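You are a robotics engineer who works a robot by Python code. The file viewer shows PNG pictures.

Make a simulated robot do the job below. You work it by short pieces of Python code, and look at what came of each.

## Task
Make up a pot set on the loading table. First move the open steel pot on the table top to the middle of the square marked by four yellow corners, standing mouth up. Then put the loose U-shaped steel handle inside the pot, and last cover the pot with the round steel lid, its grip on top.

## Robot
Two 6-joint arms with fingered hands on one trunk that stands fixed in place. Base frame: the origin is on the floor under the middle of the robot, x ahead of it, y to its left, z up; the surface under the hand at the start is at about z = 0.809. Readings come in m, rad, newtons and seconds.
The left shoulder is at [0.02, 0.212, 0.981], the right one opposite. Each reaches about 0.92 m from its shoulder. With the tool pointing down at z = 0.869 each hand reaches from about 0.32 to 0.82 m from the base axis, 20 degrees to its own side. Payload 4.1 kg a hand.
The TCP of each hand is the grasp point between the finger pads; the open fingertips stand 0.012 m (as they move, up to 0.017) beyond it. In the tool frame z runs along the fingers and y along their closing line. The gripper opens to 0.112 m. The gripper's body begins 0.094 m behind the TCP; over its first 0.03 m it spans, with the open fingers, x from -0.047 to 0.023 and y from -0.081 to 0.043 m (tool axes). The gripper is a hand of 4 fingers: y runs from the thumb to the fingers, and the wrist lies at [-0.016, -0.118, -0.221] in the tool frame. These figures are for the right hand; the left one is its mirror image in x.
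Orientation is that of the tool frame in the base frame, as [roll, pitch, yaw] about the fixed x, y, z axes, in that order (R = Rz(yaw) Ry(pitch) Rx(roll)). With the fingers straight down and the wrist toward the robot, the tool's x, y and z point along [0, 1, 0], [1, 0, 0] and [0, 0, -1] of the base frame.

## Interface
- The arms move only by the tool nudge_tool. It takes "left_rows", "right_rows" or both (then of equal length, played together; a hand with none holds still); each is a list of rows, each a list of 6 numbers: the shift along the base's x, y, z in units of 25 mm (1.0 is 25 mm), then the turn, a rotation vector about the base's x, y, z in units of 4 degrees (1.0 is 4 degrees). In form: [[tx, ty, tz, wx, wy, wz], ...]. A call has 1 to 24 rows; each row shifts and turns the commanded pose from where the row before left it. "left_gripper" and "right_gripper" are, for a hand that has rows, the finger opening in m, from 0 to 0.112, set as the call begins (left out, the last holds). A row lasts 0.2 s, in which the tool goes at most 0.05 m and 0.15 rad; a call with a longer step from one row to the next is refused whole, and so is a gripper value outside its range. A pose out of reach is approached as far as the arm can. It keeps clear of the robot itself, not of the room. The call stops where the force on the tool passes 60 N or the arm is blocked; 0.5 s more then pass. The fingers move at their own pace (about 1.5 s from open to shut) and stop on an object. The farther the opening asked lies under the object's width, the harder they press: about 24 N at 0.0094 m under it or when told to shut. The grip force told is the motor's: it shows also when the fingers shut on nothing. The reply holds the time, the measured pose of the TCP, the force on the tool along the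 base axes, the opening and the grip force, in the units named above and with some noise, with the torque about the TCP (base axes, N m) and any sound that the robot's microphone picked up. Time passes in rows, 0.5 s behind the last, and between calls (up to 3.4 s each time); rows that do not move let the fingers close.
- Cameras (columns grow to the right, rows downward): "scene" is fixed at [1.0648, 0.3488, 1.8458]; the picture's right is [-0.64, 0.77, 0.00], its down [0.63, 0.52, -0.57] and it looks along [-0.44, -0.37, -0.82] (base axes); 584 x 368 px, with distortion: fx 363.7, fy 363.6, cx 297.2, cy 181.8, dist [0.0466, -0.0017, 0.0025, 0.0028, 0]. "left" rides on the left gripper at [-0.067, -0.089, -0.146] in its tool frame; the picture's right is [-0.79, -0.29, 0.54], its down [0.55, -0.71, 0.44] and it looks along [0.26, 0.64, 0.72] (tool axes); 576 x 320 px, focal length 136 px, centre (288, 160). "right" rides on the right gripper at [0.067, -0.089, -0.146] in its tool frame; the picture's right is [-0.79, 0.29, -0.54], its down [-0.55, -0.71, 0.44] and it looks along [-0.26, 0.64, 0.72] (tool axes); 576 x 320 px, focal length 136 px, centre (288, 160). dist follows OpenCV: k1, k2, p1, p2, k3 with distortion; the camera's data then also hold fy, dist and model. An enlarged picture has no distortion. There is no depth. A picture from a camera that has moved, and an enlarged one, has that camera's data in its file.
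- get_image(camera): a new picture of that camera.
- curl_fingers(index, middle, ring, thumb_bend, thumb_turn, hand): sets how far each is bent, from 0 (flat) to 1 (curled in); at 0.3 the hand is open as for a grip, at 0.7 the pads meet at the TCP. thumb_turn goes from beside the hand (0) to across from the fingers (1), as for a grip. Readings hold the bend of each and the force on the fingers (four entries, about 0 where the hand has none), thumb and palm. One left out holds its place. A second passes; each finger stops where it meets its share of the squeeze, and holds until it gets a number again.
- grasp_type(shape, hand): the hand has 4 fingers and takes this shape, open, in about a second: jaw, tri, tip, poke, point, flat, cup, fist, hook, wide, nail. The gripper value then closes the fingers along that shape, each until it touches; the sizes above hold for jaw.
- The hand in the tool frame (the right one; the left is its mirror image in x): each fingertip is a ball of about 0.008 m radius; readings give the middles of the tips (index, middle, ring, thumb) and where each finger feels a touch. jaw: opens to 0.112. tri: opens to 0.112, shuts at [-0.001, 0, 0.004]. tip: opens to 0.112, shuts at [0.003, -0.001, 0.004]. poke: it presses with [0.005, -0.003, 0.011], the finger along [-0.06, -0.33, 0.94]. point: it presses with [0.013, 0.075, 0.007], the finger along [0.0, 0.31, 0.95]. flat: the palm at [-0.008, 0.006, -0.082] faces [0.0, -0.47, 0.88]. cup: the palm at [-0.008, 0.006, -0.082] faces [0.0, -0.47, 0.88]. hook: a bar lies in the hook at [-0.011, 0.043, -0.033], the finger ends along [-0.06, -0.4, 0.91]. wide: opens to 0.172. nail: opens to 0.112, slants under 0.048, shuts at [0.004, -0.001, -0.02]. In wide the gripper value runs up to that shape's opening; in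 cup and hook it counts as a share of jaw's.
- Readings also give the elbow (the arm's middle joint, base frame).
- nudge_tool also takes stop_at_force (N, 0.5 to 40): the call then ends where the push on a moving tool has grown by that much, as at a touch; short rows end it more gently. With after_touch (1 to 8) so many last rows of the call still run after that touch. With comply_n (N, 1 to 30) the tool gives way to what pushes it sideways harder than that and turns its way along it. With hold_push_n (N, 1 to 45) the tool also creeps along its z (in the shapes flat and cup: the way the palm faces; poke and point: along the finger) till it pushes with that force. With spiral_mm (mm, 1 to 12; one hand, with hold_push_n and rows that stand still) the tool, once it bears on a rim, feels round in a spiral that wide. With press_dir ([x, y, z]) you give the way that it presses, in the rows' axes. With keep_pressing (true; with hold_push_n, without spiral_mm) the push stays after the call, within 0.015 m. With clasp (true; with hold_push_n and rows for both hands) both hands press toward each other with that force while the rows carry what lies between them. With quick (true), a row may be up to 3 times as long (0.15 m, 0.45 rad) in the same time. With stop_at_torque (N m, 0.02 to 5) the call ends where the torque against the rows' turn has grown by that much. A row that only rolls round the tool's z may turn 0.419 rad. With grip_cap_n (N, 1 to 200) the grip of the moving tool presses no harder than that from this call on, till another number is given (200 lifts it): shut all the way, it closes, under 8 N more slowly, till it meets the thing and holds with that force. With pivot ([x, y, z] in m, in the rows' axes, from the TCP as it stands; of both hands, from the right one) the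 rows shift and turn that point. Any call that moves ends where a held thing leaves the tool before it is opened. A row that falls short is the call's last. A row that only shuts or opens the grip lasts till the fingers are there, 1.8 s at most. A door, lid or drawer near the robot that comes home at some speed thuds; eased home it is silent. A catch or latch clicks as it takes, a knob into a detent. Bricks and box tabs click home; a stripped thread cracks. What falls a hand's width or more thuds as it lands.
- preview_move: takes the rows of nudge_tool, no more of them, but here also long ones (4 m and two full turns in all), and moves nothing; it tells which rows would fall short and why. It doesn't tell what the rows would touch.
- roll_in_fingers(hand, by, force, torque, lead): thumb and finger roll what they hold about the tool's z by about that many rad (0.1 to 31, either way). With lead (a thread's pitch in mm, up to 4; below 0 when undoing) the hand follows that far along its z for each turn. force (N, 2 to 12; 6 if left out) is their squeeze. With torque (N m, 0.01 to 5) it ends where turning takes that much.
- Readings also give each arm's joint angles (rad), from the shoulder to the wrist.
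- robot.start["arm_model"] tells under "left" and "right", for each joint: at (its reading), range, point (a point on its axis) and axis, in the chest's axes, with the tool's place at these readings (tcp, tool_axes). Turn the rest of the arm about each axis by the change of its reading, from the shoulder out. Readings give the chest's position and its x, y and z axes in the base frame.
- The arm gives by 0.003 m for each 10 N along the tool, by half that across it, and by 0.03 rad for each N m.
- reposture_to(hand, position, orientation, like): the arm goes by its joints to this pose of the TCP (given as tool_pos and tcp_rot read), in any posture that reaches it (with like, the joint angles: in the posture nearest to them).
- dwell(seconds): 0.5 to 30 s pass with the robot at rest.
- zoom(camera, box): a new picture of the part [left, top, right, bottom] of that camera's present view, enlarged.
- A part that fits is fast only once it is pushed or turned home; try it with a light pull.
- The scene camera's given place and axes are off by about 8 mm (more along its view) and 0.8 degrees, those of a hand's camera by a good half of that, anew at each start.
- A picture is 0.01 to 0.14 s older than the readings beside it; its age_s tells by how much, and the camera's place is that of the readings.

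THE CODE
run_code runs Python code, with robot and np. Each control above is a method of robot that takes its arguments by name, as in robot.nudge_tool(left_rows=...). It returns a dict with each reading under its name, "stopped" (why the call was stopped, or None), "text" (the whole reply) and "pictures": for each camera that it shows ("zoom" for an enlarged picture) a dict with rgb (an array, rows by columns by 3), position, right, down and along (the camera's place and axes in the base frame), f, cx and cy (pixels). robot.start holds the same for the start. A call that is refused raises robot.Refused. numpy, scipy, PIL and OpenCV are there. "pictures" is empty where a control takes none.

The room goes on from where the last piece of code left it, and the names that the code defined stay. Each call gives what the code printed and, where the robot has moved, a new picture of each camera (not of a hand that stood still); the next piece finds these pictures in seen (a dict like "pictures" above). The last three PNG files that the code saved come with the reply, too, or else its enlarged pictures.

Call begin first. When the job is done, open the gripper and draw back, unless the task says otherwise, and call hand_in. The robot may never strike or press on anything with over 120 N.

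Request:
begin()

```text
The code runs in /workdir/runs/start0.
clock: 0.0
left_tool_pos: [0.414, 0.2083, 1.2216]
left_tcp_rot: [3.141, 0.001, 1.568]
left_wrist_force: [0.5, 0.6, 0.9]
left_torque: [0.0, 0.02, 0.0]
left_grip_width: 0.1115
left_finger_force: 0.0
left_shape: jaw
left_bend: [0.3, 0.3, 0.3, 0.3, 0.97]
left_finger forces: [0.1, 0.0, 0.0, 0.0, 0.1, 0.1]
left_fingertips: [[-0.0118, 0.0627, 0.0037], [0.0115, 0.0645, 0.0044], [0.0336, 0.0637, -0.0001], [0.0002, -0.0638, 0.0022]]
left_joint angles: [-0.644, -0.031, 0.0, 1.637, -0.665, 1.22, 0.658]
left_elbow: [0.0389, 0.3262, 1.334]
right_tool_pos: [0.4338, -0.1616, 1.2131]
right_tcp_rot: [3.141, 0.0, 1.571]
right_wrist_force: [-0.8, -0.2, 0.0]
right_torque: [0.02, -0.03, 0.0]
right_grip_width: 0.1116
right_finger_force: 0.1
right_shape: jaw
right_bend: [0.3, 0.3, 0.3, 0.3, 0.97]
right_finger forces: [0.0, 0.0, 0.0, 0.1, 0.1, 0.0]
right_fingertips: [[0.012, 0.0637, 0.0037], [-0.0116, 0.0643, 0.0045], [-0.035, 0.0642, -0.0004], [-0.0001, -0.0642, 0.0025]]
right_joint angles: [-0.702, 0.065, 0.0, 1.611, -0.695, 1.203, 0.754]
right_elbow: [0.0689, -0.304, 1.342]
chest position: [0.0001, -0.0004, 0.9809]
chest axes: [[1.0, 0.0, 0.0], [0.0, 1.0, 0.0], [0.0, 0.0, 1.0]]
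at 0 s; pictures: scene, right, left
```

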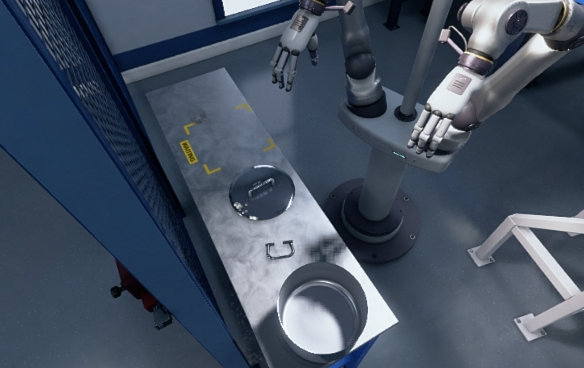

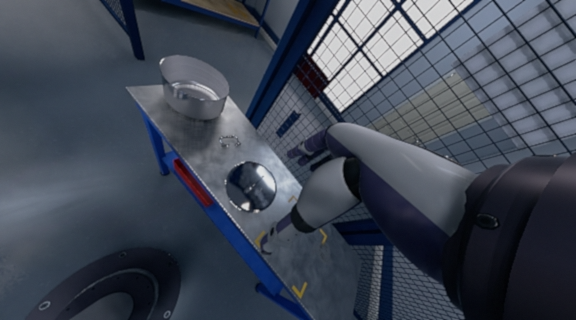

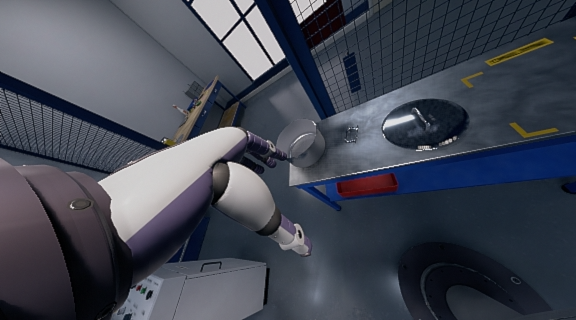

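```python
import numpy as np, cv2
from PIL import Image
st=robot.start
print(st.keys())
for k,v in st['pictures'].items():
    print(k,{a:(b if a!='rgb' else b.shape) for a,b in v.items()})
print(st['arm_model'])
z1=robot.zoom(camera='scene',box=[250,240,400,368])
z2=robot.zoom(camera='scene',box=[210,150,330,270])
z3=robot.zoom(camera='scene',box=[150,70,300,200])
print({a:(b if a!='rgb' else b.shape) for a,b in z1['pictures']['zoom'].items()})
```

```text
dict_keys(['stopped', 'text', 'clock', 'left_tool_pos', 'left_tcp_rot', 'left_wrist_force', 'left_torque', 'left_grip_width', 'left_finger_force', 'left_shape', 'left_bend', 'left_finger forces', 'left_fingertips', 'left_joint angles', 'left_elbow', 'right_tool_pos', 'right_tcp_rot', 'right_wrist_force', 'right_torque', 'right_grip_width', 'right_finger_force', 'right_shape', 'right_bend', 'right_finger forces', 'right_fingertips', 'right_joint angles', 'right_elbow', 'chest position', 'chest axes', 'pictures', 'arm_model'])
scene {'position': array([1.0648, 0.3488, 1.8458]), 'right': array([-0.6386,  0.7696,  0.    ]), 'down': array([ 0.6297,  0.5225, -0.5748]), 'along': array([-0.4424, -0.367 , -0.8183]), 'f': 363.7, 'cx': 297.2, 'cy': 181.8, 'fy': 363.6, 'dist': array([ 0.0466, -0.0017,  0.0025,  0.0028,  0.    ]), 'model': 'radial', 'age_s': 0.037, 'rgb': (368, 584, 3)}
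right {'position': array([ 0.3473, -0.0942,  1.3602]), 'right': array([ 0.2865, -0.7929,  0.5379]), 'down': array([-0.7095, -0.5528, -0.437 ]), 'along': array([ 0.6438, -0.2565, -0.7209]), 'f': 135.5, 'cx': 288.0, 'cy': 160.0, 'age_s': 0.033, 'rgb': (320, 576, 3)}
left {'position': array([0.3242, 0.1424, 1.3682]), 'right': array([-0.2863, -0.7926, -0.5384]), 'down': array([-0.7107,  0.5526, -0.4355]), 'along': array([ 0.6426,  0.2579, -0.7215]), 'f': 135.5, 'cx': 288.0, 'cy': 160.0, 'age_s': 0.039, 'rgb': (320, 576, 3)}
{'left': {'at': [-0.64385, -0.03142, 0.0, 1.6366, -0.66532, 1.22068, 0.65799], 'range': [[-2.25147, 2.25147], [-1.46608, 2.05949], [0.0, 0.0], [0.03491, 2.56563], [-2.86234, 2.86234], [-2.00713, 2.00713], [-3.00197, 3.00197]], 'point': [[0.02, 0.1566, -0.1514], [0.02, 0.2119, 0.0], [0.0172, 0.2522, 0.1041], [0.0397, 0.326, 0.3556], [0.1125, 0.286, 0.4056], [0.2957, 0.2256, 0.4617], [0.3379, 0.2256, 0.4058]], 'axis': [[0.0, 0.3429, 0.9394], [0.6004, 0.7513, -0.2742], [0.0, 0.0, 0.0], [0.6004, 0.7513, -0.2742], [-0.7993, 0.5754, -0.1734], [0.4893, 0.7906, 0.3682], [-0.6019, 0.0006, 0.7986]], 'slides': [False, False, False, False, False, False, False], 'tcp': [0.4139, 0.209, 0.2404], 'tool_axes': [[0.0011, 1.0, 0.0001], [1.0, -0.0011, 0.0001], [0.0001, 0.0001, -1.0]]}, 'right': {'at': [-0.70127, 0.06458, 0.0, 1.61146, -0.69516, 1.20218, 0.75433], 'range': [[-2.25147, 2.25147], [-1.46608, 2.05949], [0.0, 0.0], [0.03491, 2.56563], [-2.86234, 2.86234], [-2.00713, 2.00713], [-3.00197, 3.00197]], 'point': [[0.02, -0.1566, -0.1514], [0.02, -0.2119, 0.0], [0.0255, -0.2458, 0.1063], [0.0661, -0.3019, 0.3601], [0.1373, -0.2546, 0.4057], [0.3165, -0.1782, 0.4547], [0.3587, -0.1782, 0.3988]], 'axis': [[0.0, 0.3429, -0.9394], [-0.6452, 0.7177, 0.262], [0.0, 0.0, 0.0], [-0.6452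, 0.7177, 0.262], [0.7598, 0.6388, 0.1212], [-0.5469, 0.7287, -0.4121], [0.6018, 0.0, -0.7987]], 'slides': [False, False, False, False, False, False, False], 'tcp': [0.4347, -0.1617, 0.2333], 'tool_axes': [[0.0, 1.0, 0.0], [1.0, 0.0, 0.0], [0.0, 0.0, -1.0]]}}
{'position': array([1.0648, 0.3488, 1.8458]), 'right': array([-0.6386,  0.7696,  0.    ]), 'down': array([ 0.6297,  0.5225, -0.5748]), 'along': array([-0.4424, -0.367 , -0.8183]), 'f': 1076.8, 'cx': 210.8, 'cy': -170.9, 'age_s': 0.037, 'rgb': (372, 584, 3)}
at 0 s; pictures: 002_zoom.png, 003_zoom.png, 004_zoom.png
```

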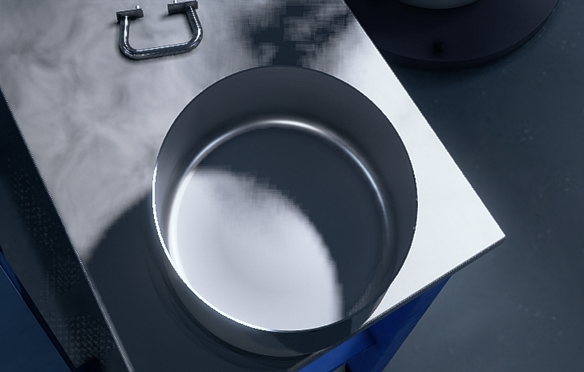

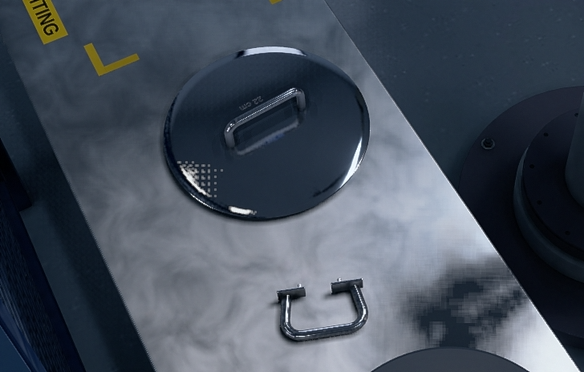

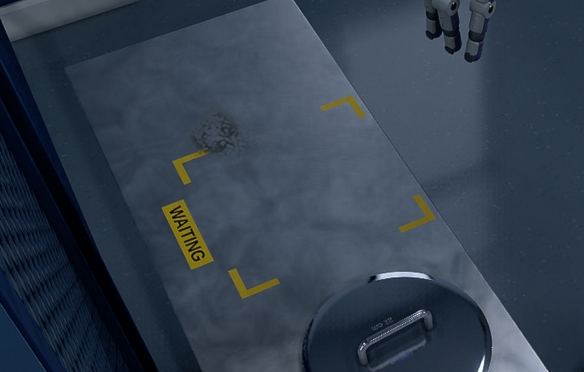

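```python
def ray(p,u,v):
    x=(u-p['cx'])/p['f']; y=(v-p['cy'])/p.get('fy',p['f'])
    if 'dist' in p and p['dist'] is not None:
        K=np.eye(3)
        xy=cv2.undistortPoints(np.array([[[x,y]]],float),K,np.array(p['dist'],float))[0,0]
        x,y=xy
    d=p['right']*x+p['down']*y+p['along']
    return np.array(p['position']),d/np.linalg.norm(d)
def onz(p,u,v,z):
    o,d=ray(p,u,v); return o+d*(z-o[2])/d[2]
def proj(p,P):
    q=np.array(P)-p['position']; x=q@p['right']/(q@p['along']); y=q@p['down']/(q@p['along'])
    if 'dist' in p and p['dist'] is not None:
        k1,k2,p1,p2,k3=p['dist']; r2=x*x+y*y; s=1+k1*r2+k2*r2*r2+k3*r2**3
        x,y=x*s+2*p1*x*y+p2*(r2+2*x*x), y*s+p1*(r2+2*y*y)+2*p2*x*y
    return np.array([p['cx']+p['f']*x,p['cy']+p.get('fy',p['f'])*y])
def tri(obs):
    A=np.zeros((3,3));b=np.zeros(3)
    for p,u,v in obs:
        o,d=ray(p,u,v);M=np.eye(3)-np.outer(d,d);A+=M;b+=M@o
    X=np.linalg.solve(A,b)
    return X,[np.round(proj(p,X)-[u,v],1) for p,u,v in obs]
np.set_printoptions(precision=4,suppress=True)
Z1,Z2,Z3=[z['pictures']['zoom'] for z in (z1,z2,z3)]
T=0.809
print('corners')
cs=[onz(Z3,u,v,T) for u,v in [(173,161),(351,95),(437,218),(243,299)]]
for c in cs: print(c)
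print(np.mean(cs,0))
print('table', onz(Z3,66,68,T), onz(Z1,506,236,T), onz(Z1,131,370,T), onz(Z3,295,0,T))
print('handle',[onz(Z2,u,v,T+0.005) for u,v in [(277,294),(305,290),(332,286),(362,283),(288,336),(362,324),(325,333)]])
print('lid',[onz(Z2,u,v,T+0.01) for u,v in [(163,135),(370,128),(268,47),(262,220)]])
for z in (0.89,0.92,0.95):
  print('pot',z,[onz(Z1,u,v,z) for u,v in [(153,200),(417,200),(285,66),(280,331)]])
def up(p,name,box=None,s=3):
    im=Image.fromarray(p['rgb'])
    if box: im=im.crop(box)
    im.resize((im.width*s,im.height*s),Image.LANCZOS).save(name)
za=robot.zoom(camera='right',box=[120,40,260,160])
zb=robot.zoom(camera='left',box=[260,90,400,200])
zc=robot.zoom(camera='right',box=[200,125,340,310])
```

```text
corners
[ 0.5831 -0.6252  0.809 ]
[ 0.3358 -0.5296  0.809 ]
[ 0.43   -0.2814  0.809 ]
[ 0.6805 -0.3783  0.809 ]
[ 0.5073 -0.4536  0.809 ]
table [ 0.5611 -0.8902  0.809 ] [0.6848 0.3903 0.809 ] [0.991  0.1975 0.809 ] [ 0.2391 -0.7447  0.809 ]
handle [array([ 0.7525, -0.0388,  0.814 ]), array([ 0.7315, -0.0202,  0.814 ]), array([ 0.711 , -0.0024,  0.814 ]), array([0.6894, 0.0185, 0.814 ]), array([ 0.7784, -0.0004,  0.814 ]), array([0.723 , 0.0468, 0.814 ]), array([0.7531, 0.0252, 0.814 ])]
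lid [array([ 0.6944, -0.2594,  0.819 ]), array([ 0.544 , -0.0924,  0.819 ]), array([ 0.5331, -0.2538,  0.819 ]), array([ 0.7025, -0.1051,  0.819 ])]
pot 0.89 [array([0.885 , 0.1341, 0.89  ]), array([0.7377, 0.3115, 0.89  ]), array([0.7129, 0.1475, 0.89  ]), array([0.8977, 0.2837, 0.89  ])]
pot 0.92 [array([0.8906, 0.1408, 0.92  ]), array([0.748 , 0.3127, 0.92  ]), array([0.7239, 0.1538, 0.92  ]), array([0.9029, 0.2857, 0.92  ])]
pot 0.95 [array([0.8962, 0.1475, 0.95  ]), array([0.7582, 0.3138, 0.95  ]), array([0.735 , 0.1601, 0.95  ]), array([0.9082, 0.2878, 0.95  ])]
at 0 s; pictures: 005_zoom.png, 006_zoom.png, 007_zoom.png
```

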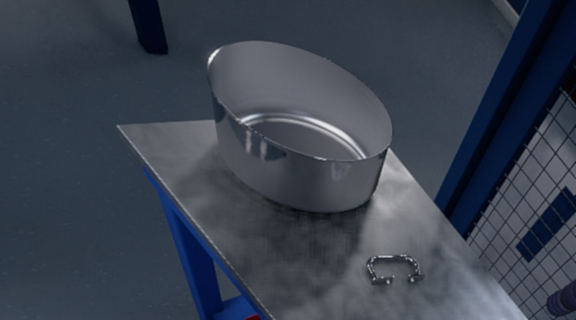

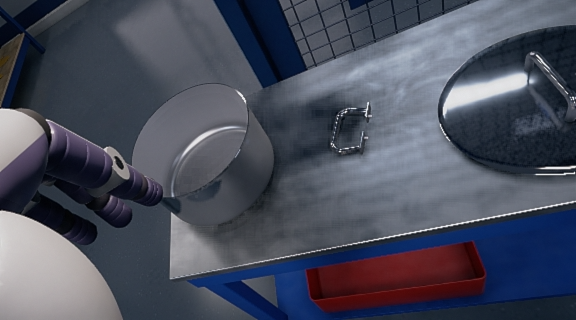

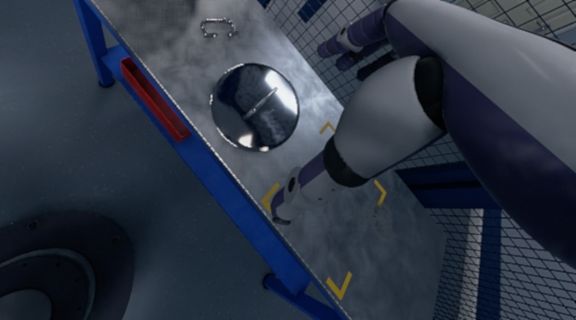

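```python
ZA,ZB,ZC=[z['pictures']['zoom'] for z in (za,zb,zc)]
print('table corner',tri([(Z1,506,236),(ZA,117,125),(ZB,170,279)]))
print('yellow',tri([(Z3,351,95),(ZC,340,298)]),tri([(Z3,173,161),(ZC,386,193)]))
from scipy.optimize import least_squares
def circ_res(c,obs):
    r=[]
    for p,pts in obs:
        for u,v in pts:
            P=onz(p,u,v,c[2]); r.append(np.hypot(P[0]-c[0],P[1]-c[1])-c[3])
    return np.array(r)
obs=[(Z1,[(153,200),(417,200),(285,66),(280,331),(190,104),(380,105),(192,295)]),
     (ZA,[(207,66),(245,41),(320,56),(392,135),(340,161),(270,141),(226,108),(370,91)]),
     (ZB,[(133,150),(210,83),(247,110),(240,150),(200,190),(160,108)])]
s=least_squares(circ_res,[0.82,0.23,0.92,0.11],args=(obs,));print(s.x,s.fun)
obs=[(Z2,[(163,135),(370,128),(268,47),(262,220),(190,82),(345,182)]),
     (ZB,[(439,110),(470,55),(540,26),(470,156),(540,174)]),
     (ZC,[(211,103),(299,110),(250,63),(257,152)])]
s=least_squares(circ_res,[0.62,-0.18,0.82,0.11],args=(obs,));print(s.x,s.fun)
print('handle',tri([(Z2,291,293),(ZA,416,278),(ZB,369,111)]),tri([(Z2,347,285),(ZA,381,282),(ZB,364,144)]))
for n,p in (('a',Z2),): up(p,'z2big.png',box=(140,30,400,360),s=3)
```

```text
table corner (array([0.6811, 0.3917, 0.8022]), [array([ 1.9, -0.2]), array([-0.3,  3.2]), array([-1.4, -2. ])])
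yellow (array([ 0.3218, -0.5471,  0.7896]), [array([-0.3, -0.4]), array([-0.4, -0.1])]) (array([ 0.5735, -0.6466,  0.7905]), [array([-1.3, -1.7]), array([-1. , -0.3])])
[0.8142 0.2245 0.9294 0.1112] [ 0.0019 -0.0025 -0.0004 -0.0016  0.0006  0.0016  0.0034  0.0002  0.0042
  0.0062  0.0017 -0.0021 -0.004  -0.0043  0.001  -0.003  -0.0031 -0.0006
  0.0037  0.0058 -0.0086]
[ 0.6092 -0.1874  0.8037  0.1138] [-0.0002  0.0009 -0.0009  0.0021 -0.004  -0.0015 -0.0041  0.0013  0.0045
 -0.001   0.0017  0.0005 -0.0012 -0.      0.002 ]
handle (array([ 0.7402, -0.0316,  0.8075]), [array([ 0.1, -0.7]), array([0.1, 1.1]), array([-1.6, -0.2])]) (array([0.6963, 0.0064, 0.8043]), [array([1.5, 0.1]), array([0.4, 1.7]), array([-1.5, -1.1])])
at 0 s; pictures: z2big.png
```

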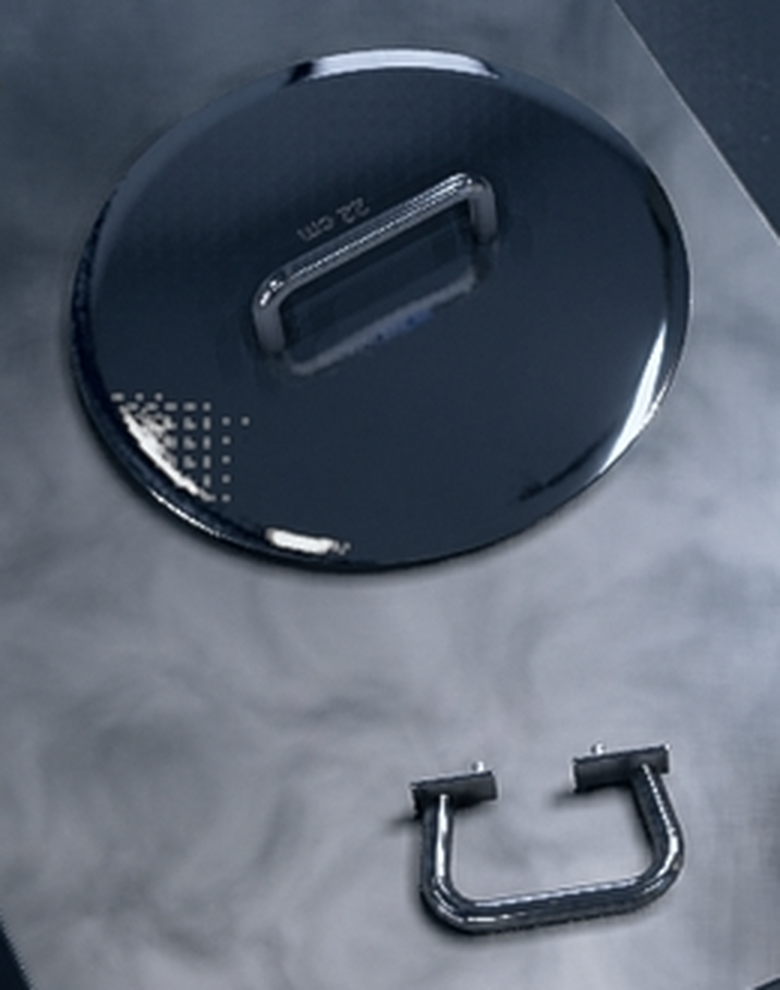

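```python
from scipy.spatial.transform import Rotation as Rot
AM=st['arm_model']; CH=np.array([0,0,0.981])
def fk(h,q,pts=False):
    m=AM[h]; R=np.eye(3); t=np.zeros(3); P=[]
    for i in range(7):
        a=np.array(m['axis'][i]); p=np.array(m['point'][i])
        P.append(R@p+t+CH)
        if np.linalg.norm(a)<0.5: continue
        Ri=Rot.from_rotvec(a/np.linalg.norm(a)*(q[i]-m['at'][i])).as_matrix()
        t=R@(p-Ri@p)+t; R=R@Ri
    pos=R@np.array(m['tcp'])+t+CH
    Rt=R@np.array(m['tool_axes']).T
    return (pos,Rt,P) if pts else (pos,Rt)
IDX=[0,1,3,4,5,6]
def ik(h,pos,R,q0=None):
    m=AM[h]; q0=np.array(m['at'] if q0 is None else q0,float)
    rg=np.array(m['range'])[IDX]
    def f(x):
        q=np.zeros(7);q[IDX]=x; p,Rt=fk(h,q)
        return np.r_[p-pos,0.3*Rot.from_matrix(Rt@R.T).as_rotvec()]
    s=least_squares(f,np.clip(q0[IDX],rg[:,0]+1e-3,rg[:,1]-1e-3),bounds=(rg[:,0],rg[:,1]),max_nfev=60)
    q=np.zeros(7);q[IDX]=s.x
    return q,np.linalg.norm(s.fun)
R0=np.array([[0,1,0],[1,0,0],[0,0,-1.]])
def Rt(yaw=0,tilt=0,roll=0):
    # yaw: heading of tool y (deg); tilt>0: fingers point forward (along heading); roll about heading
    return (Rot.from_euler('z',yaw,degrees=True)*Rot.from_euler('x',roll,degrees=True)*Rot.from_euler('y',-tilt,degrees=True)).as_matrix()@R0
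POT=np.array([0.814,0.2245]); SQ=np.array([0.50,-0.46])
def u(a): return np.array([np.cos(np.radians(a)),np.sin(np.radians(a))])
for h in ('left','right'):
  for name,c in (('pot',POT),('sq',SQ)):
    for side in (-1,1):
      out=[]
      for yaw in range(-135,136,15):
        p=np.r_[c+side*0.111*u(yaw),0.90]
        q,e=ik(h,p,Rt(yaw))
        out.append(f"{yaw}:{'OK' if e<0.002 else int(e*1000)}")
      print(h,name,'near' if side<0 else 'far',' '.join(out))
```

```text
left pot near -135:260 -120:231 -105:195 -90:154 -75:109 -60:63 -45:19 -30:OK -15:OK 0:OK 15:OK 30:OK 45:OK 60:25 75:69 90:115 105:159 120:199 135:234
left pot far -135:130 -120:130 -105:128 -90:126 -75:124 -60:122 -45:119 -30:116 -15:112 0:107 15:102 30:97 45:94 60:92 75:91 90:92 105:94 120:98 135:103
left sq near -135:146 -120:100 -105:56 -90:16 -75:OK -60:OK -45:OK -30:OK -15:OK 0:37 15:80 30:125 45:170 60:212 75:249 90:279 105:301 120:317 135:334
left sq far -135:149 -120:147 -105:145 -90:143 -75:140 -60:135 -45:130 -30:125 -15:121 0:118 15:116 30:116 45:118 60:122 75:127 90:133 105:140 120:152 135:194
right pot near -135:365 -120:345 -105:317 -90:281 -75:240 -60:196 -45:150 -30:107 -15:68 0:38 15:22 30:22 45:37 60:65 75:102 90:145 105:191 120:236 135:278
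right pot far -135:202 -120:195 -105:188 -90:183 -75:179 -60:177 -45:178 -30:180 -15:184 0:188 15:193 30:198 45:203 60:205 75:205 90:205 105:210 120:211 135:213
right sq near -135:OK -120:OK -105:OK -90:OK -75:OK -60:OK -45:OK -30:OK -15:13 0:OK 15:OK 30:OK 45:OK 60:OK 75:OK 90:36 105:64 120:85 135:97
right sq far -135:OK -120:OK -105:OK -90:OK -75:OK -60:OK -45:OK -30:OK -15:OK 0:OK 15:OK 30:OK 45:OK 60:OK 75:OK 90:OK 105:OK 120:OK 135:OK
at 0 s; pictures: none, as the robot has not moved
```

```python
S={'last':st}
def upd(r):
    S['last']=r; return r
def pose(h,r=None):
    r=r or S['last']
    return np.array(r[h+'_tool_pos']),Rot.from_euler('xyz',r[h+'_tcp_rot']).as_matrix()
def mkrows(dp,rv,n,ease=True):
    s=np.linspace(0,1,n+1)
    if ease and n>=4:
        w=np.minimum(np.minimum(np.arange(n)+0.6,n-np.arange(n)-0.4)/2.5,1); s=np.r_[0,np.cumsum(w)/w.sum()]
    return [list(np.r_[dp*d/0.025,np.degrees(rv)*d/4]) for d in np.diff(s)]
def delta(h,pos,R):
    p0,Rc=pose(h)
    dp=np.zeros(3) if pos is None else np.array(pos,float)-p0
    rv=np.zeros(3) if R is None else Rot.from_matrix(R@Rc.T).as_rotvec()
    return dp,rv
def show(r,hs=('left','right')):
    print('t',r['clock'],'stopped:',r['stopped'])
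    for h in hs:
        print(' ',h,'pos',np.array(r[h+'_tool_pos']),'rot',np.array(r[h+'_tcp_rot']),'F',r[h+'_wrist_force'],'T',r[h+'_torque'],'w',r[h+'_grip_width'],'gf',r[h+'_finger_force'],'ff',r[h+'_finger forces'])
def go(left=None,right=None,step=0.03,rstep=0.09,quiet=False,**kw):
    D={h:delta(h,*t) for h,t in (('left',left),('right',right)) if t is not None}
    n=max(max(np.linalg.norm(dp)/step,np.linalg.norm(rv)/rstep) for dp,rv in D.values())
    n=int(np.ceil(n))+(3 if n>1 else 1)
    rows={h:mkrows(dp,rv,n) for h,(dp,rv) in D.items()}
    for i in range(0,n,24):
        r=upd(robot.nudge_tool(**{h+'_rows':rows[h][i:i+24] for h in rows},**kw))
        if r['stopped']: break
    if not quiet: show(r,list(D))
    return r
def prev(h,pos,R):
    dp,rv=delta(h,pos,R)
    return robot.preview_move(**{h+'_rows':mkrows(dp,rv,8,False)})['text']
print(prev('right',[0.40,-0.50,1.02],Rt(-10)))
print(prev('left',[0.62,0.30,1.08],Rt(-10)))
```

```text
every row is in reach
right fingertips at the last pose, as now bent (base frame): [[0.465, -0.499, 1.017], [0.462, -0.522, 1.017], [0.458, -0.545, 1.021], [0.338, -0.489, 1.019]]
every row is in reach
left fingertips at the last pose, as now bent (base frame): [[0.68, 0.278, 1.075], [0.685, 0.301, 1.075], [0.689, 0.324, 1.079], [0.557, 0.312, 1.077]]
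at 0 s; pictures: scene
```

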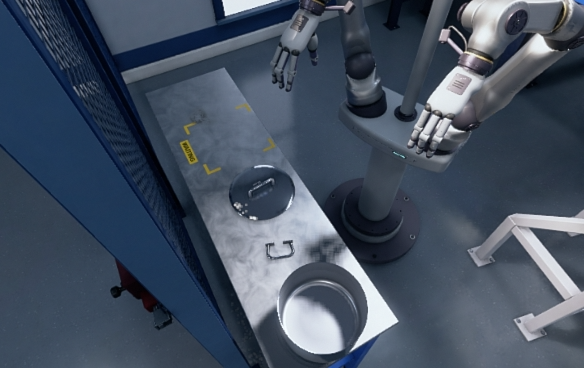

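```python
r=go(left=([0.62,0.30,1.08],Rt(-10)),right=([0.40,-0.56,1.02],Rt(-10)))
V={}
def snap(name,cam,box=None):
    if box is None: p=robot.get_image(camera=cam)['pictures'][cam]
    else: p=robot.zoom(camera=cam,box=box)['pictures']['zoom']
    V[name]=p; Image.fromarray(p['rgb']).save(name+'.png'); return p
print(r['pictures'].keys())
```

```text
t 4.0 stopped: None
  left pos [0.6201 0.3009 1.0801] rot [3.141 0.002 1.404] F [-0.1, 0.4, 0.3] T [0.02, 0.01, 0.02] w 0.1115 gf 0.1 ff [0.0, 0.1, 0.0, 0.0, 0.0, 0.1]
  right pos [ 0.4    -0.5607  1.0215] rot [-3.138  0.     1.399] F [-1.1, 0.0, 0.5] T [0.03, -0.02, 0.07] w 0.1116 gf 0.0 ff [0.0, 0.0, 0.1, 0.0, 0.1, 0.0]
dict_keys([])
at 4 s; pictures: scene, right, left
```

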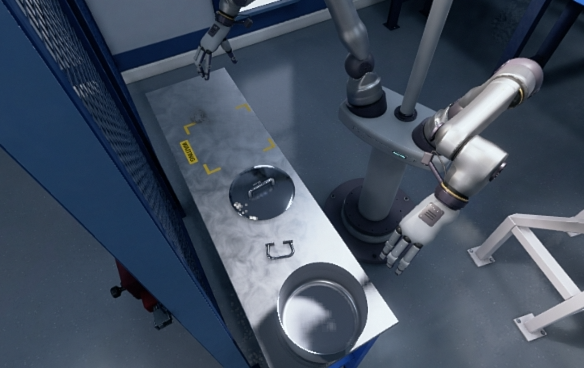

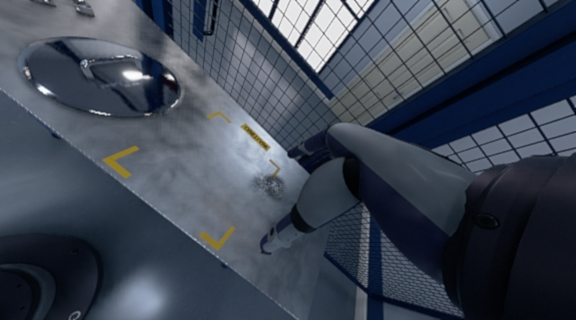

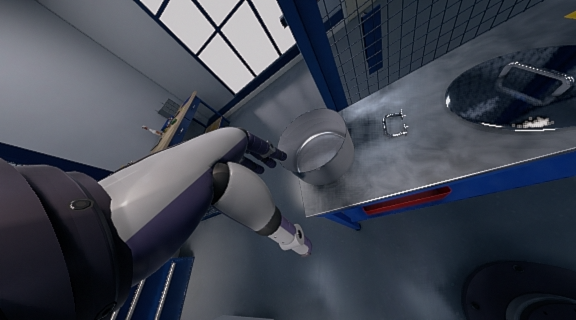

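```python
V['r1']=seen['right'];V['l1']=seen['left'];V['s1']=seen['scene']
snap('r1a','right',[90,95,300,265]);snap('l1a','left',[265,95,425,225]);snap('r1b','right',[5,20,205,135])
```

```text
at 4 s; pictures: r1a.png, l1a.png, r1b.png
```

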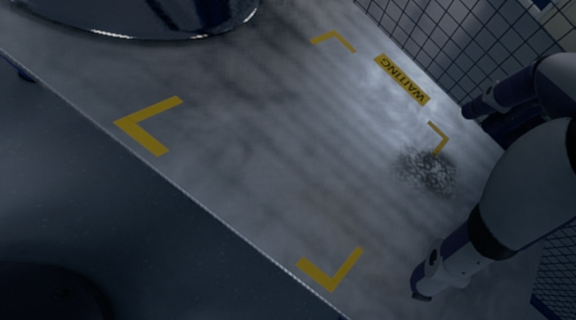

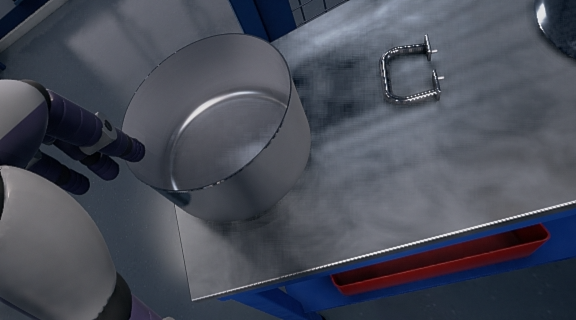

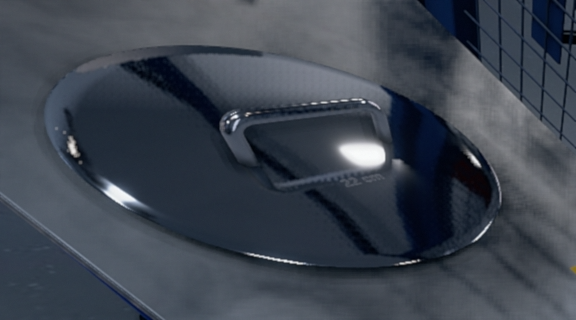

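```python
P=V['r1a']
cr=[(449,142),(332,293),(113,122),(333,30)]
for z in (0.809,0.80):
    cs2=[onz(P,a,b,z) for a,b in cr]; print(z,np.array(cs2),np.mean(cs2,0))
sc=[(173,161),(351,95),(437,218),(243,299)]
for a,b in zip(cr,sc): print(tri([(P,*a),(Z3,*b)]))
print('tc',tri([(V['l1a'],192,300),(ZB,170,279)]),onz(V['l1a'],192,300,0.809))
r=go(right=([0.47,-0.62,1.00],Rt(55)))
V['r2']=robot.get_image(camera='right')['pictures']['right']
```

```text
0.809 [[ 0.5597 -0.6391  0.809 ]
 [ 0.3186 -0.5412  0.809 ]
 [ 0.4183 -0.2907  0.809 ]
 [ 0.6641 -0.3895  0.809 ]] [ 0.4902 -0.4651  0.809 ]
0.8 [[ 0.5656 -0.6431  0.8   ]
 [ 0.3185 -0.5427  0.8   ]
 [ 0.4206 -0.2859  0.8   ]
 [ 0.6727 -0.3873  0.8   ]] [ 0.4944 -0.4648  0.8   ]
(array([ 0.5731, -0.6474,  0.7872]), [array([-0.7,  0.2]), array([-0.8, -0.5])])
(array([ 0.3196, -0.5462,  0.7877]), [array([ 1.6, -1.1]), array([1.3, 0.1])])
(array([ 0.4223, -0.2866,  0.7989]), [array([ 2.8, -0.5]), array([ 1.4, -0.3])])
(array([ 0.6759, -0.3866,  0.7969]), [array([ 0.1, -0. ]), array([0.2, 0.1])])
tc (array([0.6853, 0.3975, 0.7868]), [array([ 0.1, -0.2]), array([-0.1,  0.2])]) [0.6769 0.3904 0.809 ]
t 7.2 stopped: None
  right pos [ 0.4587 -0.6091  1.0006] rot [ 3.137 -0.004  2.329] F [-0.4, -0.2, -0.8] T [-0.01, 0.02, -0.03] w 0.1116 gf 0.1 ff [0.0, 0.1, 0.0, 0.0, 0.0, 0.0]
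at 7 s; pictures: scene, right
```

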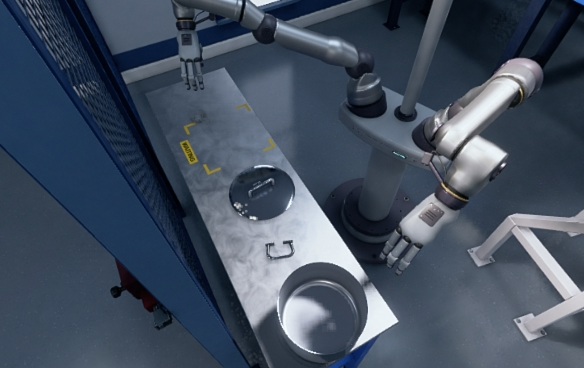

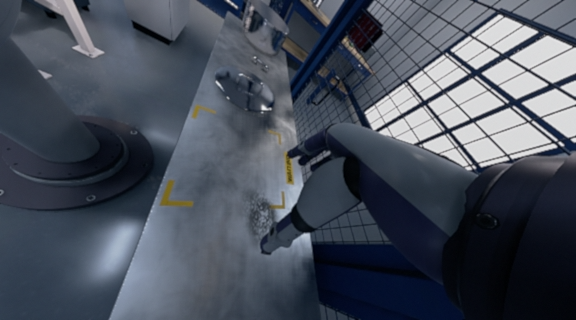

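```python
snap('r2a','right',[145,90,315,225]); snap('r2b','right',[195,0,315,120]); snap('s2a','scene',[170,95,290,185])
```

```text
at 7 s; pictures: r2a.png, r2b.png, s2a.png
```

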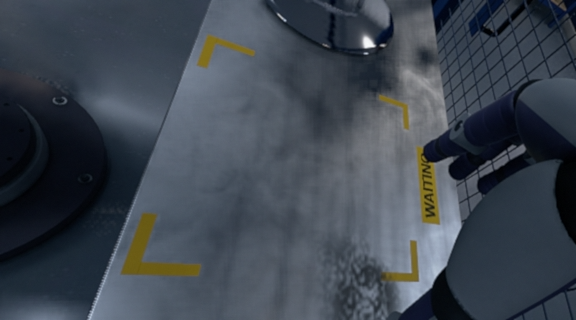

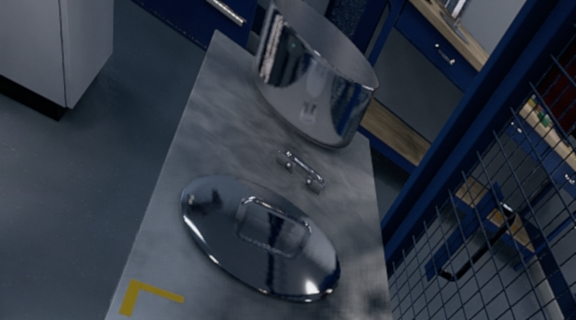

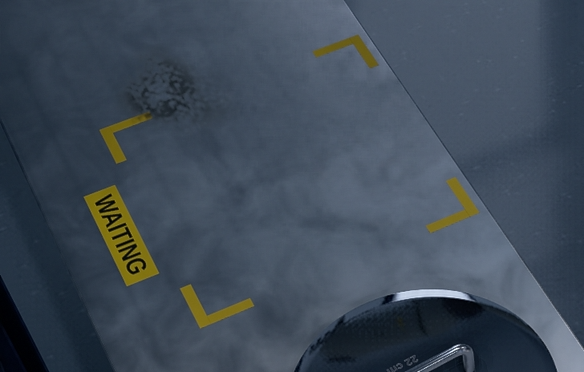

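```python
CAL={c:np.zeros(6) for c in ('scene','left','right')}
def cor(p,cam,x=None):
    x=CAL[cam] if x is None else x
    B=np.array([p['right'],p['down'],p['along']]).T
    B2=B@Rot.from_rotvec(x[3:]).as_matrix()
    q=dict(p); q['position']=p['position']+B@x[:3]; q['right'],q['down'],q['along']=B2.T
    return q
OBS=[] # point, cam, pic, u, v
def add(cam,p,**pts):
    for k,(a,b) in pts.items(): OBS.append((k,cam,p,a,b))
add('scene',V['s2a'],A=(99,130),B=(359,35),C=(479,212),D=(200,328))
add('scene',Z1,TC=(506,236))
add('right',V['r1a'],A=(449,142),B=(332,293),C=(113,122),D=(333,30))
add('right',V['r2a'],A=(418,281),B=(121,274),C=(208,35),D=(407,104))
add('right',V['r2b'],TC=(216,30),C=(131,278))
add('right',ZA,TC=(117,125))
add('right',ZC,A=(386,193),B=(340,298))
add('left',ZB,TC=(170,279))
add('left',V['l1a'],TC=(192,300),h1=(437,51),h2=(443,78))
add('scene',Z2,h1=(299,285),h2=(339.5,279.5))
add('right',V['r2b'],h1=(308,181),h2=(288,165))
PT={'A':[0.57,-0.64,0.8],'B':[0.32,-0.54,0.8],'C':[0.42,-0.29,0.8],'D':[0.67,-0.39,0.8],'TC':[0.68,0.39,0.8],'h1':[0.73,-0.03,0.81],'h2':[0.70,0,0.81]}
def BA(Tprior=(0.809,0.02),verbose=True):
    names=list(PT); cams=list(CAL)
    x0=np.r_[np.concatenate([CAL[c] for c in cams]),np.concatenate([PT[n] for n in names]),0.8]
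    def f(x):
        r=[]
        for k,cam,p,a,b in OBS:
            i=cams.index(cam); j=names.index(k)
            sig=np.hypot(1.0,p['f']*0.0015)
            r+=list((proj(cor(p,cam,x[6*i:6*i+6]),x[18+3*j:21+3*j])-[a,b])/sig)
        for i,c in enumerate(cams):
            s=1 if c=='scene' else 0.55
            r+=list(x[6*i:6*i+3]/(s*np.array([0.005,0.005,0.009])))+list(x[6*i+3:6*i+6]/(s*0.009))
        for j,n in enumerate(names):
            if n in ('A','B','C','D','TC'): r.append((x[20+3*j]-x[-1])/0.0005)
        r.append((x[-1]-Tprior[0])/Tprior[1])
        return np.array(r)
    s=least_squares(f,x0,loss='soft_l1',f_scale=2)
    for i,c in enumerate(cams): CAL[c]=s.x[6*i:6*i+6]
    for j,n in enumerate(names): PT[n]=s.x[18+3*j:21+3*j]
    if verbose:
        print(CAL);print(PT);print('T',s.x[-1]);print(np.round(s.fun[:2*len(OBS)],1))
    return s.x[-1]
T=BA()
SQ=np.mean([PT[k] for k in 'ABCD'],0)[:2];print(SQ,[np.linalg.norm(PT[a]-PT[b]) for a,b in ('AB','BC','CD','DA')])
obs=[(cor(Z1,'scene'),[(153,200),(417,200),(285,66),(280,331),(190,104),(380,105),(192,295)]),
     (cor(ZA,'right'),[(207,66),(245,41),(320,56),(392,135),(340,161),(270,141),(226,108),(370,91)]),
     (cor(V['l1a'],'left'),[(122,128),(160,64),(235,33),(280,55),(291,85),(270,140),(225,179),(180,191),(140,178)])]
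s=least_squares(circ_res,[0.82,0.23,0.92,0.11],args=(obs,));print(s.x,s.fun)
```

```text
{'scene': array([ 0.0014,  0.0016, -0.0081,  0.0034,  0.0013,  0.0088]), 'left': array([-0.0008, -0.0012,  0.0021,  0.0035, -0.0029,  0.0007]), 'right': array([-0.0017, -0.0005, -0.0003, -0.0029,  0.0031,  0.    ])}
{'A': array([ 0.5698, -0.6429,  0.8005]), 'B': array([ 0.3182, -0.5414,  0.8004]), 'C': array([ 0.4203, -0.2866,  0.8006]), 'D': array([ 0.6722, -0.3888,  0.8005]), 'TC': array([0.6845, 0.3933, 0.8005]), 'h1': array([ 0.7283, -0.0294,  0.813 ]), 'h2': array([ 0.6985, -0.0025,  0.8128])}
T 0.8005019988937763
[-0.1 -0.7 -0.8 -0.6  0.5  0.7  0.3  0.3 -0.1  0.4  0.5 -2.3 -0.3 -0.3
  0.1  0.1  0.7 -0.1 -1.2  0.4  0.2 -0.2 -0.2 -0.4 -0.5 -0.2  0.3 -0.5
  0.1  0.8 -0.3  0.8  0.1 -0.4  0.3  1.5 -0.4 -0.5  0.2 -0.  -0.   0.
 -0.   0.1  0.4 -0.1 -0.1 -0.1  0.3  0.2  0.  -0. ]
[ 0.4951 -0.4649] [np.float64(0.27129330840283244), np.float64(0.27458087593538566), np.float64(0.27189065497456155), np.float64(0.2739398012897429)]
[0.8165 0.224  0.9302 0.1113] [ 0.0003  0.0001  0.0002 -0.0011 -0.0003  0.0036  0.0026  0.0001 -0.0001
 -0.0001  0.0008  0.0013  0.0002 -0.0014 -0.0038  0.0009  0.0009  0.001
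 -0.0017 -0.0007 -0.0018 -0.0003 -0.     -0.0007]
at 7 s; pictures: none, as the robot has not moved
```

```python
POT=np.array([0.8165,0.224]);RIM=0.930;RP=0.111
for name,c,yaws in (('pot',POT,(-30,-20,-10,0,10)),('sq',SQ,(-70,-60,-50,-40,-30))):
  for yaw in yaws:
    for z in (0.845,0.92,1.0):
      p=np.r_[c-RP*u(yaw),z]
      q,e=ik('left',p,Rt(yaw))
      print(name,yaw,z,round(e,4),np.round(q,2),np.round(fk('left',q,True)[2][3],2))
```

```text
pot -30 0.845 0.0 [ 0.07  1.    0.    0.84  0.06  0.76 -0.72] [0.35 0.29 1.13]
pot -30 0.92 0.0 [ 0.02  0.96  0.    0.68  0.03  0.95 -0.66] [0.35 0.28 1.15]
pot -30 1.0 0.0055 [-0.02  1.05  0.    0.23 -0.    1.31 -0.6 ] [0.36 0.26 1.13]
pot -20 0.845 0.0 [ 0.01  0.91  0.    1.12 -0.15  0.51 -0.37] [0.34 0.28 1.17]
pot -20 0.92 0.0 [-0.03  0.85  0.    1.   -0.15  0.7  -0.34] [0.32 0.28 1.19]
pot -20 1.0 0.0 [-0.08  0.84  0.    0.74 -0.15  0.97 -0.33] [0.32 0.27 1.2 ]
pot -10 0.845 0.0 [-0.03  0.86  0.    1.37 -0.62  0.34  0.27] [0.33 0.28 1.19]
pot -10 0.92 0.0 [-0.08  0.79  0.    1.22 -0.45  0.54  0.11] [0.31 0.27 1.21]
pot -10 1.0 0.0 [-0.13  0.77  0.    0.99 -0.36  0.8   0.02] [0.3  0.26 1.22]
pot 0 0.845 0.0 [-0.04  0.84  0.    1.52 -1.21  0.33  1.01] [0.32 0.28 1.19]
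pot 0 0.92 0.0 [-0.13  0.77  0.    1.36 -0.81  0.5   0.63] [0.3  0.26 1.22]
pot 0 1.0 0.0 [-0.19  0.74  0.    1.13 -0.6   0.74  0.41] [0.29 0.25 1.23]
pot 10 0.845 0.0 [-0.09  0.86  0.    1.53 -1.38  0.45  1.36] [0.32 0.26 1.19]
pot 10 0.92 0.0 [-0.17  0.79  0.    1.4  -1.03  0.58  1.02] [0.31 0.25 1.22]
pot 10 1.0 0.0 [-0.24  0.76  0.    1.17 -0.79  0.78  0.75] [0.29 0.23 1.23]
sq -70 0.845 0.0 [-0.94  1.29  0.    0.94 -0.03  0.57 -0.3 ] [ 0.24 -0.04  1.15]
sq -70 0.92 0.0 [-0.96  1.24  0.    0.79 -0.03  0.77 -0.28] [ 0.23 -0.04  1.16]
sq -70 1.0 0.0 [-0.99  1.34  0.    0.3  -0.03  1.17 -0.27] [ 0.22 -0.06  1.13]
sq -60 0.845 0.0 [-1.    1.25  0.    1.14 -0.34  0.42  0.18] [ 0.22 -0.05  1.16]
sq -60 0.92 0.0 [-1.02  1.19  0.    0.99 -0.25  0.63  0.09] [ 0.21 -0.04  1.19]
sq -60 1.0 0.0 [-1.05  1.19  0.    0.69 -0.19  0.92  0.03] [ 0.2  -0.04  1.19]
sq -50 0.845 0.0 [-1.04  1.23  0.    1.26 -0.73  0.39  0.74] [ 0.2  -0.05  1.17]
sq -50 0.92 0.0 [-1.08  1.17  0.    1.09 -0.49  0.59  0.5 ] [ 0.19 -0.05  1.19]
sq -50 1.0 0.0 [-1.1   1.17  0.    0.8  -0.36  0.87  0.35] [ 0.18 -0.05  1.2 ]
sq -40 0.845 0.0 [-1.09  1.26  0.    1.26 -0.92  0.48  1.1 ] [ 0.19 -0.07  1.17]
sq -40 0.92 0.0 [-1.13  1.2   0.    1.09 -0.66  0.66  0.84] [ 0.17 -0.06  1.19]
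sq -40 1.0 0.0 [-1.16  1.21  0.    0.77 -0.5   0.93  0.63] [ 0.17 -0.06  1.19]
sq -30 0.845 0.0 [-1.15  1.32  0.    1.14 -0.91  0.64  1.27] [ 0.17 -0.09  1.15]
sq -30 0.92 0.0 [-1.18  1.27  0.    0.96 -0.72  0.81  1.04] [ 0.16 -0.08  1.17]
sq -30 1.0 0.0 [-1.21  1.34  0.    0.53 -0.57  1.13  0.79] [ 0.15 -0.1   1.15]
at 7 s; pictures: none, as the robot has not moved
```

```python
def chk(h,pos,R):
    q,e=ik(h,np.array(pos,float),R,S['last'][h+'_joint angles']); return np.round(q,2),round(e,4)
print(chk('right',[0.28,-0.66,1.05],Rt(10)))
Rg=Rt(-20); G=np.r_[POT-RP*u(-20),0]-0.005*Rg[:,0]
print(G,prev('left',[G[0],G[1],0.97],Rg))
r=go(left=([G[0],G[1],0.97],Rg),right=([0.28,-0.66,1.05],Rt(10)),left_gripper=0.08)
```

```text
(array([ 1.03,  0.21,  0.  ,  1.1 ,  0.45,  1.33, -1.32]), np.float64(0.0))
[0.7105 0.2573 0.    ] every row is in reach
left fingertips at the last pose, as now bent (base frame): [[0.765, 0.223, 0.965], [0.774, 0.245, 0.965], [0.782, 0.266, 0.969], [0.65, 0.279, 0.967]]
t 9.6 stopped: None
  left pos [0.7099 0.2564 0.9702] rot [-3.136 -0.002  1.221] F [0.5, 0.4, -0.1] T [-0.01, 0.02, -0.02] w 0.0806 gf 0.0 ff [0.0, 0.0, 0.1, 0.0, 0.0, 0.0]
  right pos [ 0.2807 -0.6573  1.0522] rot [-3.139  0.002  1.746] F [0.4, 0.1, 0.4] T [-0.01, -0.01, -0.01] w 0.1116 gf 0.1 ff [0.0, 0.0, 0.1, 0.0, 0.0, 0.0]
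at 10 s; pictures: scene, right, left
```

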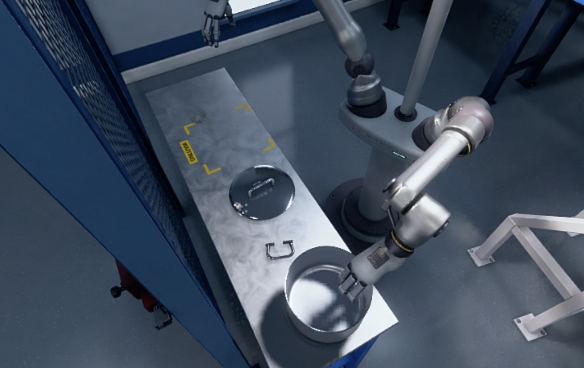

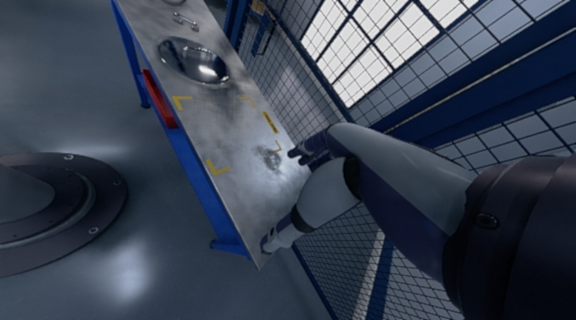

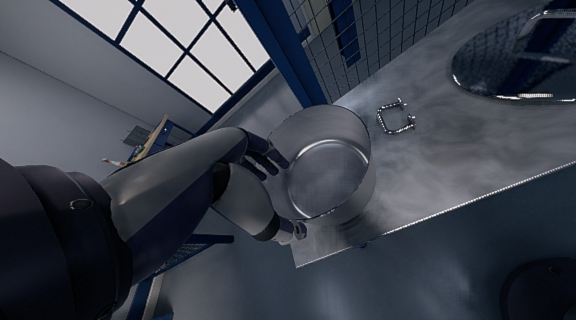

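```python
print(r['text'])
snap('s3a','scene',[250,225,410,368]); snap('l3a','left',[240,85,430,275])
def overlay(p,cam,name,circles=(),points=(),s=2):
    im=cv2.resize(p['rgb'],None,fx=s,fy=s,interpolation=cv2.INTER_CUBIC); pc=cor(p,cam)
    for c in circles:
        for a in range(0,360,6):
            q=(proj(pc,np.r_[np.array(c[:2])+c[3]*u(a),c[2]])+0.5)*s-0.5
            cv2.circle(im,(int(round(q[0])),int(round(q[1]))),1,(255,0,0),-1)
    for P in points:
        q=(proj(pc,P)+0.5)*s-0.5; cv2.circle(im,(int(round(q[0])),int(round(q[1]))),3,(0,255,0),1)
    Image.fromarray(im).save(name+'.png')
overlay(V['s3a'],'scene','o1',[(*POT,RIM,RP)]); overlay(V['l3a'],'left','o2',[(*POT,RIM,RP)])
```

```text
clock: 9.6
left_tool_pos: [0.7099, 0.2564, 0.9702]
left_tcp_rot: [-3.136, -0.002, 1.221]
left_wrist_force: [0.5, 0.4, -0.1]
left_torque: [-0.01, 0.02, -0.02]
left_grip_width: 0.0806
left_finger_force: 0.0
left_shape: jaw
left_bend: [0.41, 0.42, 0.41, 0.41, 0.99]
left_finger forces: [0.0, 0.0, 0.1, 0.0, 0.0, 0.0]
left_fingertips: [[-0.0107, 0.0473, 0.0052], [0.0113, 0.0484, 0.0036], [0.0337, 0.048, -0.0003], [-0.0003, -0.0475, 0.0029]]
left_joint angles: [-0.068, 0.824, 0.0, 0.89, -0.164, 0.841, -0.318]
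left_elbow: [0.3187, 0.2746, 1.2005]
right_tool_pos: [0.2807, -0.6573, 1.0522]
right_tcp_rot: [-3.139, 0.002, 1.746]
right_wrist_force: [0.4, 0.1, 0.4]
right_torque: [-0.01, -0.01, -0.01]
right_grip_width: 0.1116
right_finger_force: 0.1
right_shape: jaw
right_bend: [0.3, 0.3, 0.3, 0.3, 0.97]
right_finger forces: [0.0, 0.0, 0.1, 0.0, 0.0, 0.0]
right_fingertips: [[0.012, 0.0637, 0.0037], [-0.0116, 0.0643, 0.0045], [-0.035, 0.0642, -0.0004], [-0.0001, -0.0642, 0.0025]]
right_joint angles: [1.028, 0.201, 0.0, 1.103, 0.442, 1.335, -1.312]
right_elbow: [0.0797, -0.4227, 1.2862]
left joints allow a turn about the tool's z of: [0.175, -1.396]
right joints allow a turn about the tool's z of: [0.873, -0.524]
chest position: [0.0001, -0.0004, 0.9809]
chest axes: [[1.0, 0.0, 0.0], [0.0, 1.0, 0.0], [0.0, 0.0, 1.0]]
at 10 s; pictures: l3a.png, o1.png, o2.png
```

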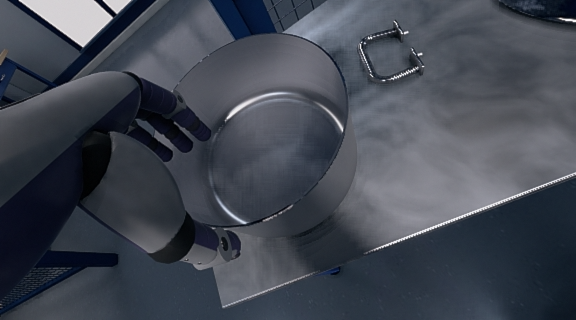

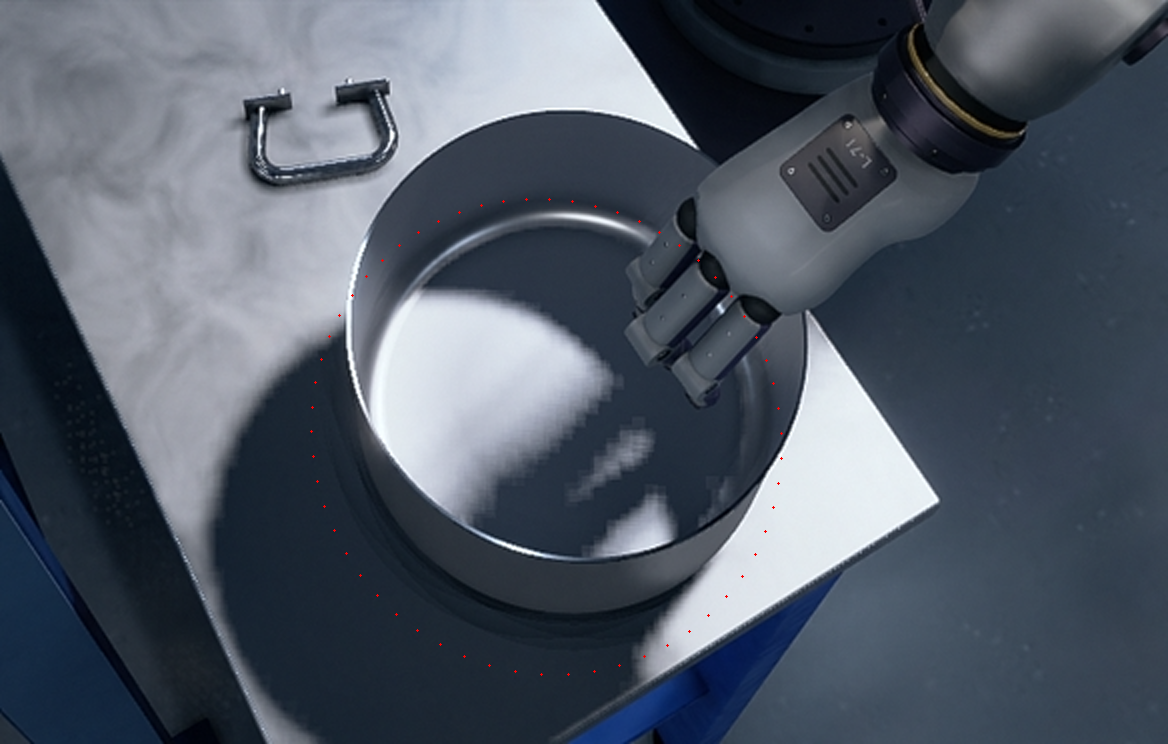

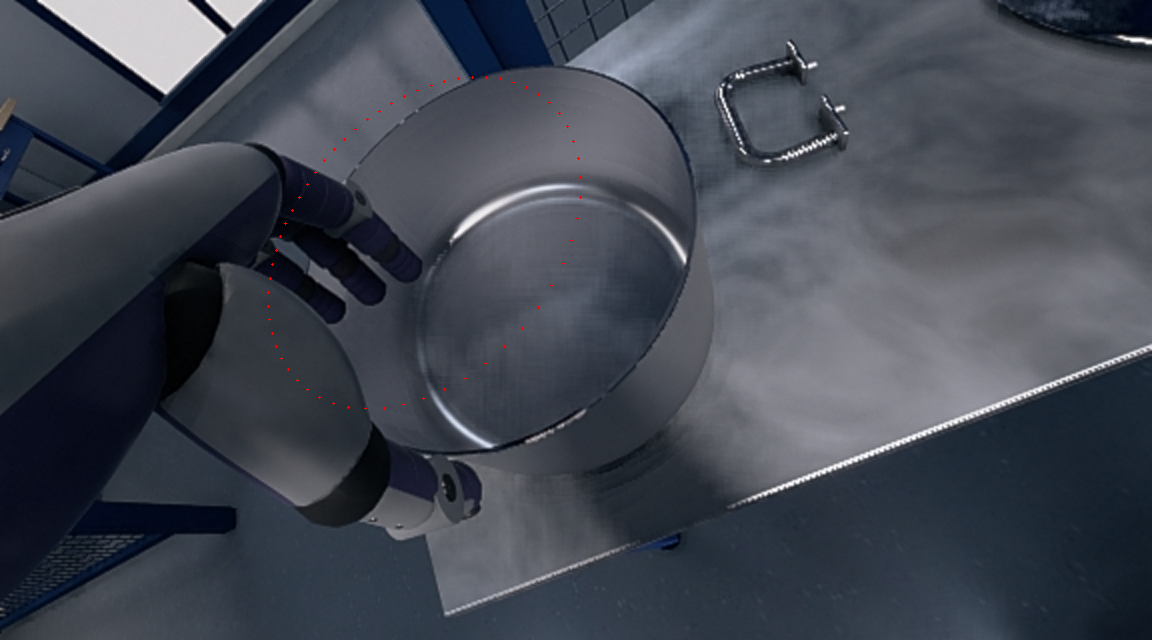

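```python
def h2(l): return [((a+0.5)/2-0.5,(b+0.5)/2-0.5) for a,b in l]
obs=[(cor(V['s3a'],'scene'),h2([(347,320),(372,222),(450,143),(565,110),(680,142),(806,340),(770,467),(690,536),(583,561),(470,528),(380,440)])),
     (cor(V['l3a'],'left'),h2([(358,163),(430,102),(545,66),(640,92),(690,165),(690,265),(640,355),(560,420),(490,448),(420,452)]))]
s=least_squares(circ_res,[0.78,0.21,0.92,0.11],args=(obs,));print(s.x,s.fun)
POT=s.x[:2].copy()
r=upd(robot.dwell(seconds=2)); show(r,['left'])
snap('s4a','scene',[250,225,410,368]); overlay(V['s4a'],'scene','o1',[s.x])
print(np.abs(V['s4a']['rgb'].astype(int)-V['s3a']['rgb']).mean())
```

```text
[0.7703 0.2072 0.9346 0.1108] [ 0.0001  0.0006 -0.0003  0.0004 -0.0009  0.0003  0.0006  0.0001  0.0003
 -0.0006 -0.0005  0.0009 -0.0011 -0.0004  0.0006  0.0004  0.0008 -0.
 -0.001  -0.0007  0.0002]
t 11.6 stopped: None
  left pos [0.7099 0.2564 0.9703] rot [-3.138 -0.002  1.211] F [0.1, -0.4, 0.2] T [-0.01, 0.0, 0.02] w 0.0806 gf 0.1 ff [0.0, 0.1, 0.0, 0.1, 0.0, 0.0]
2.342177296607257
at 12 s; pictures: scene, s4a.png, o1.png
```

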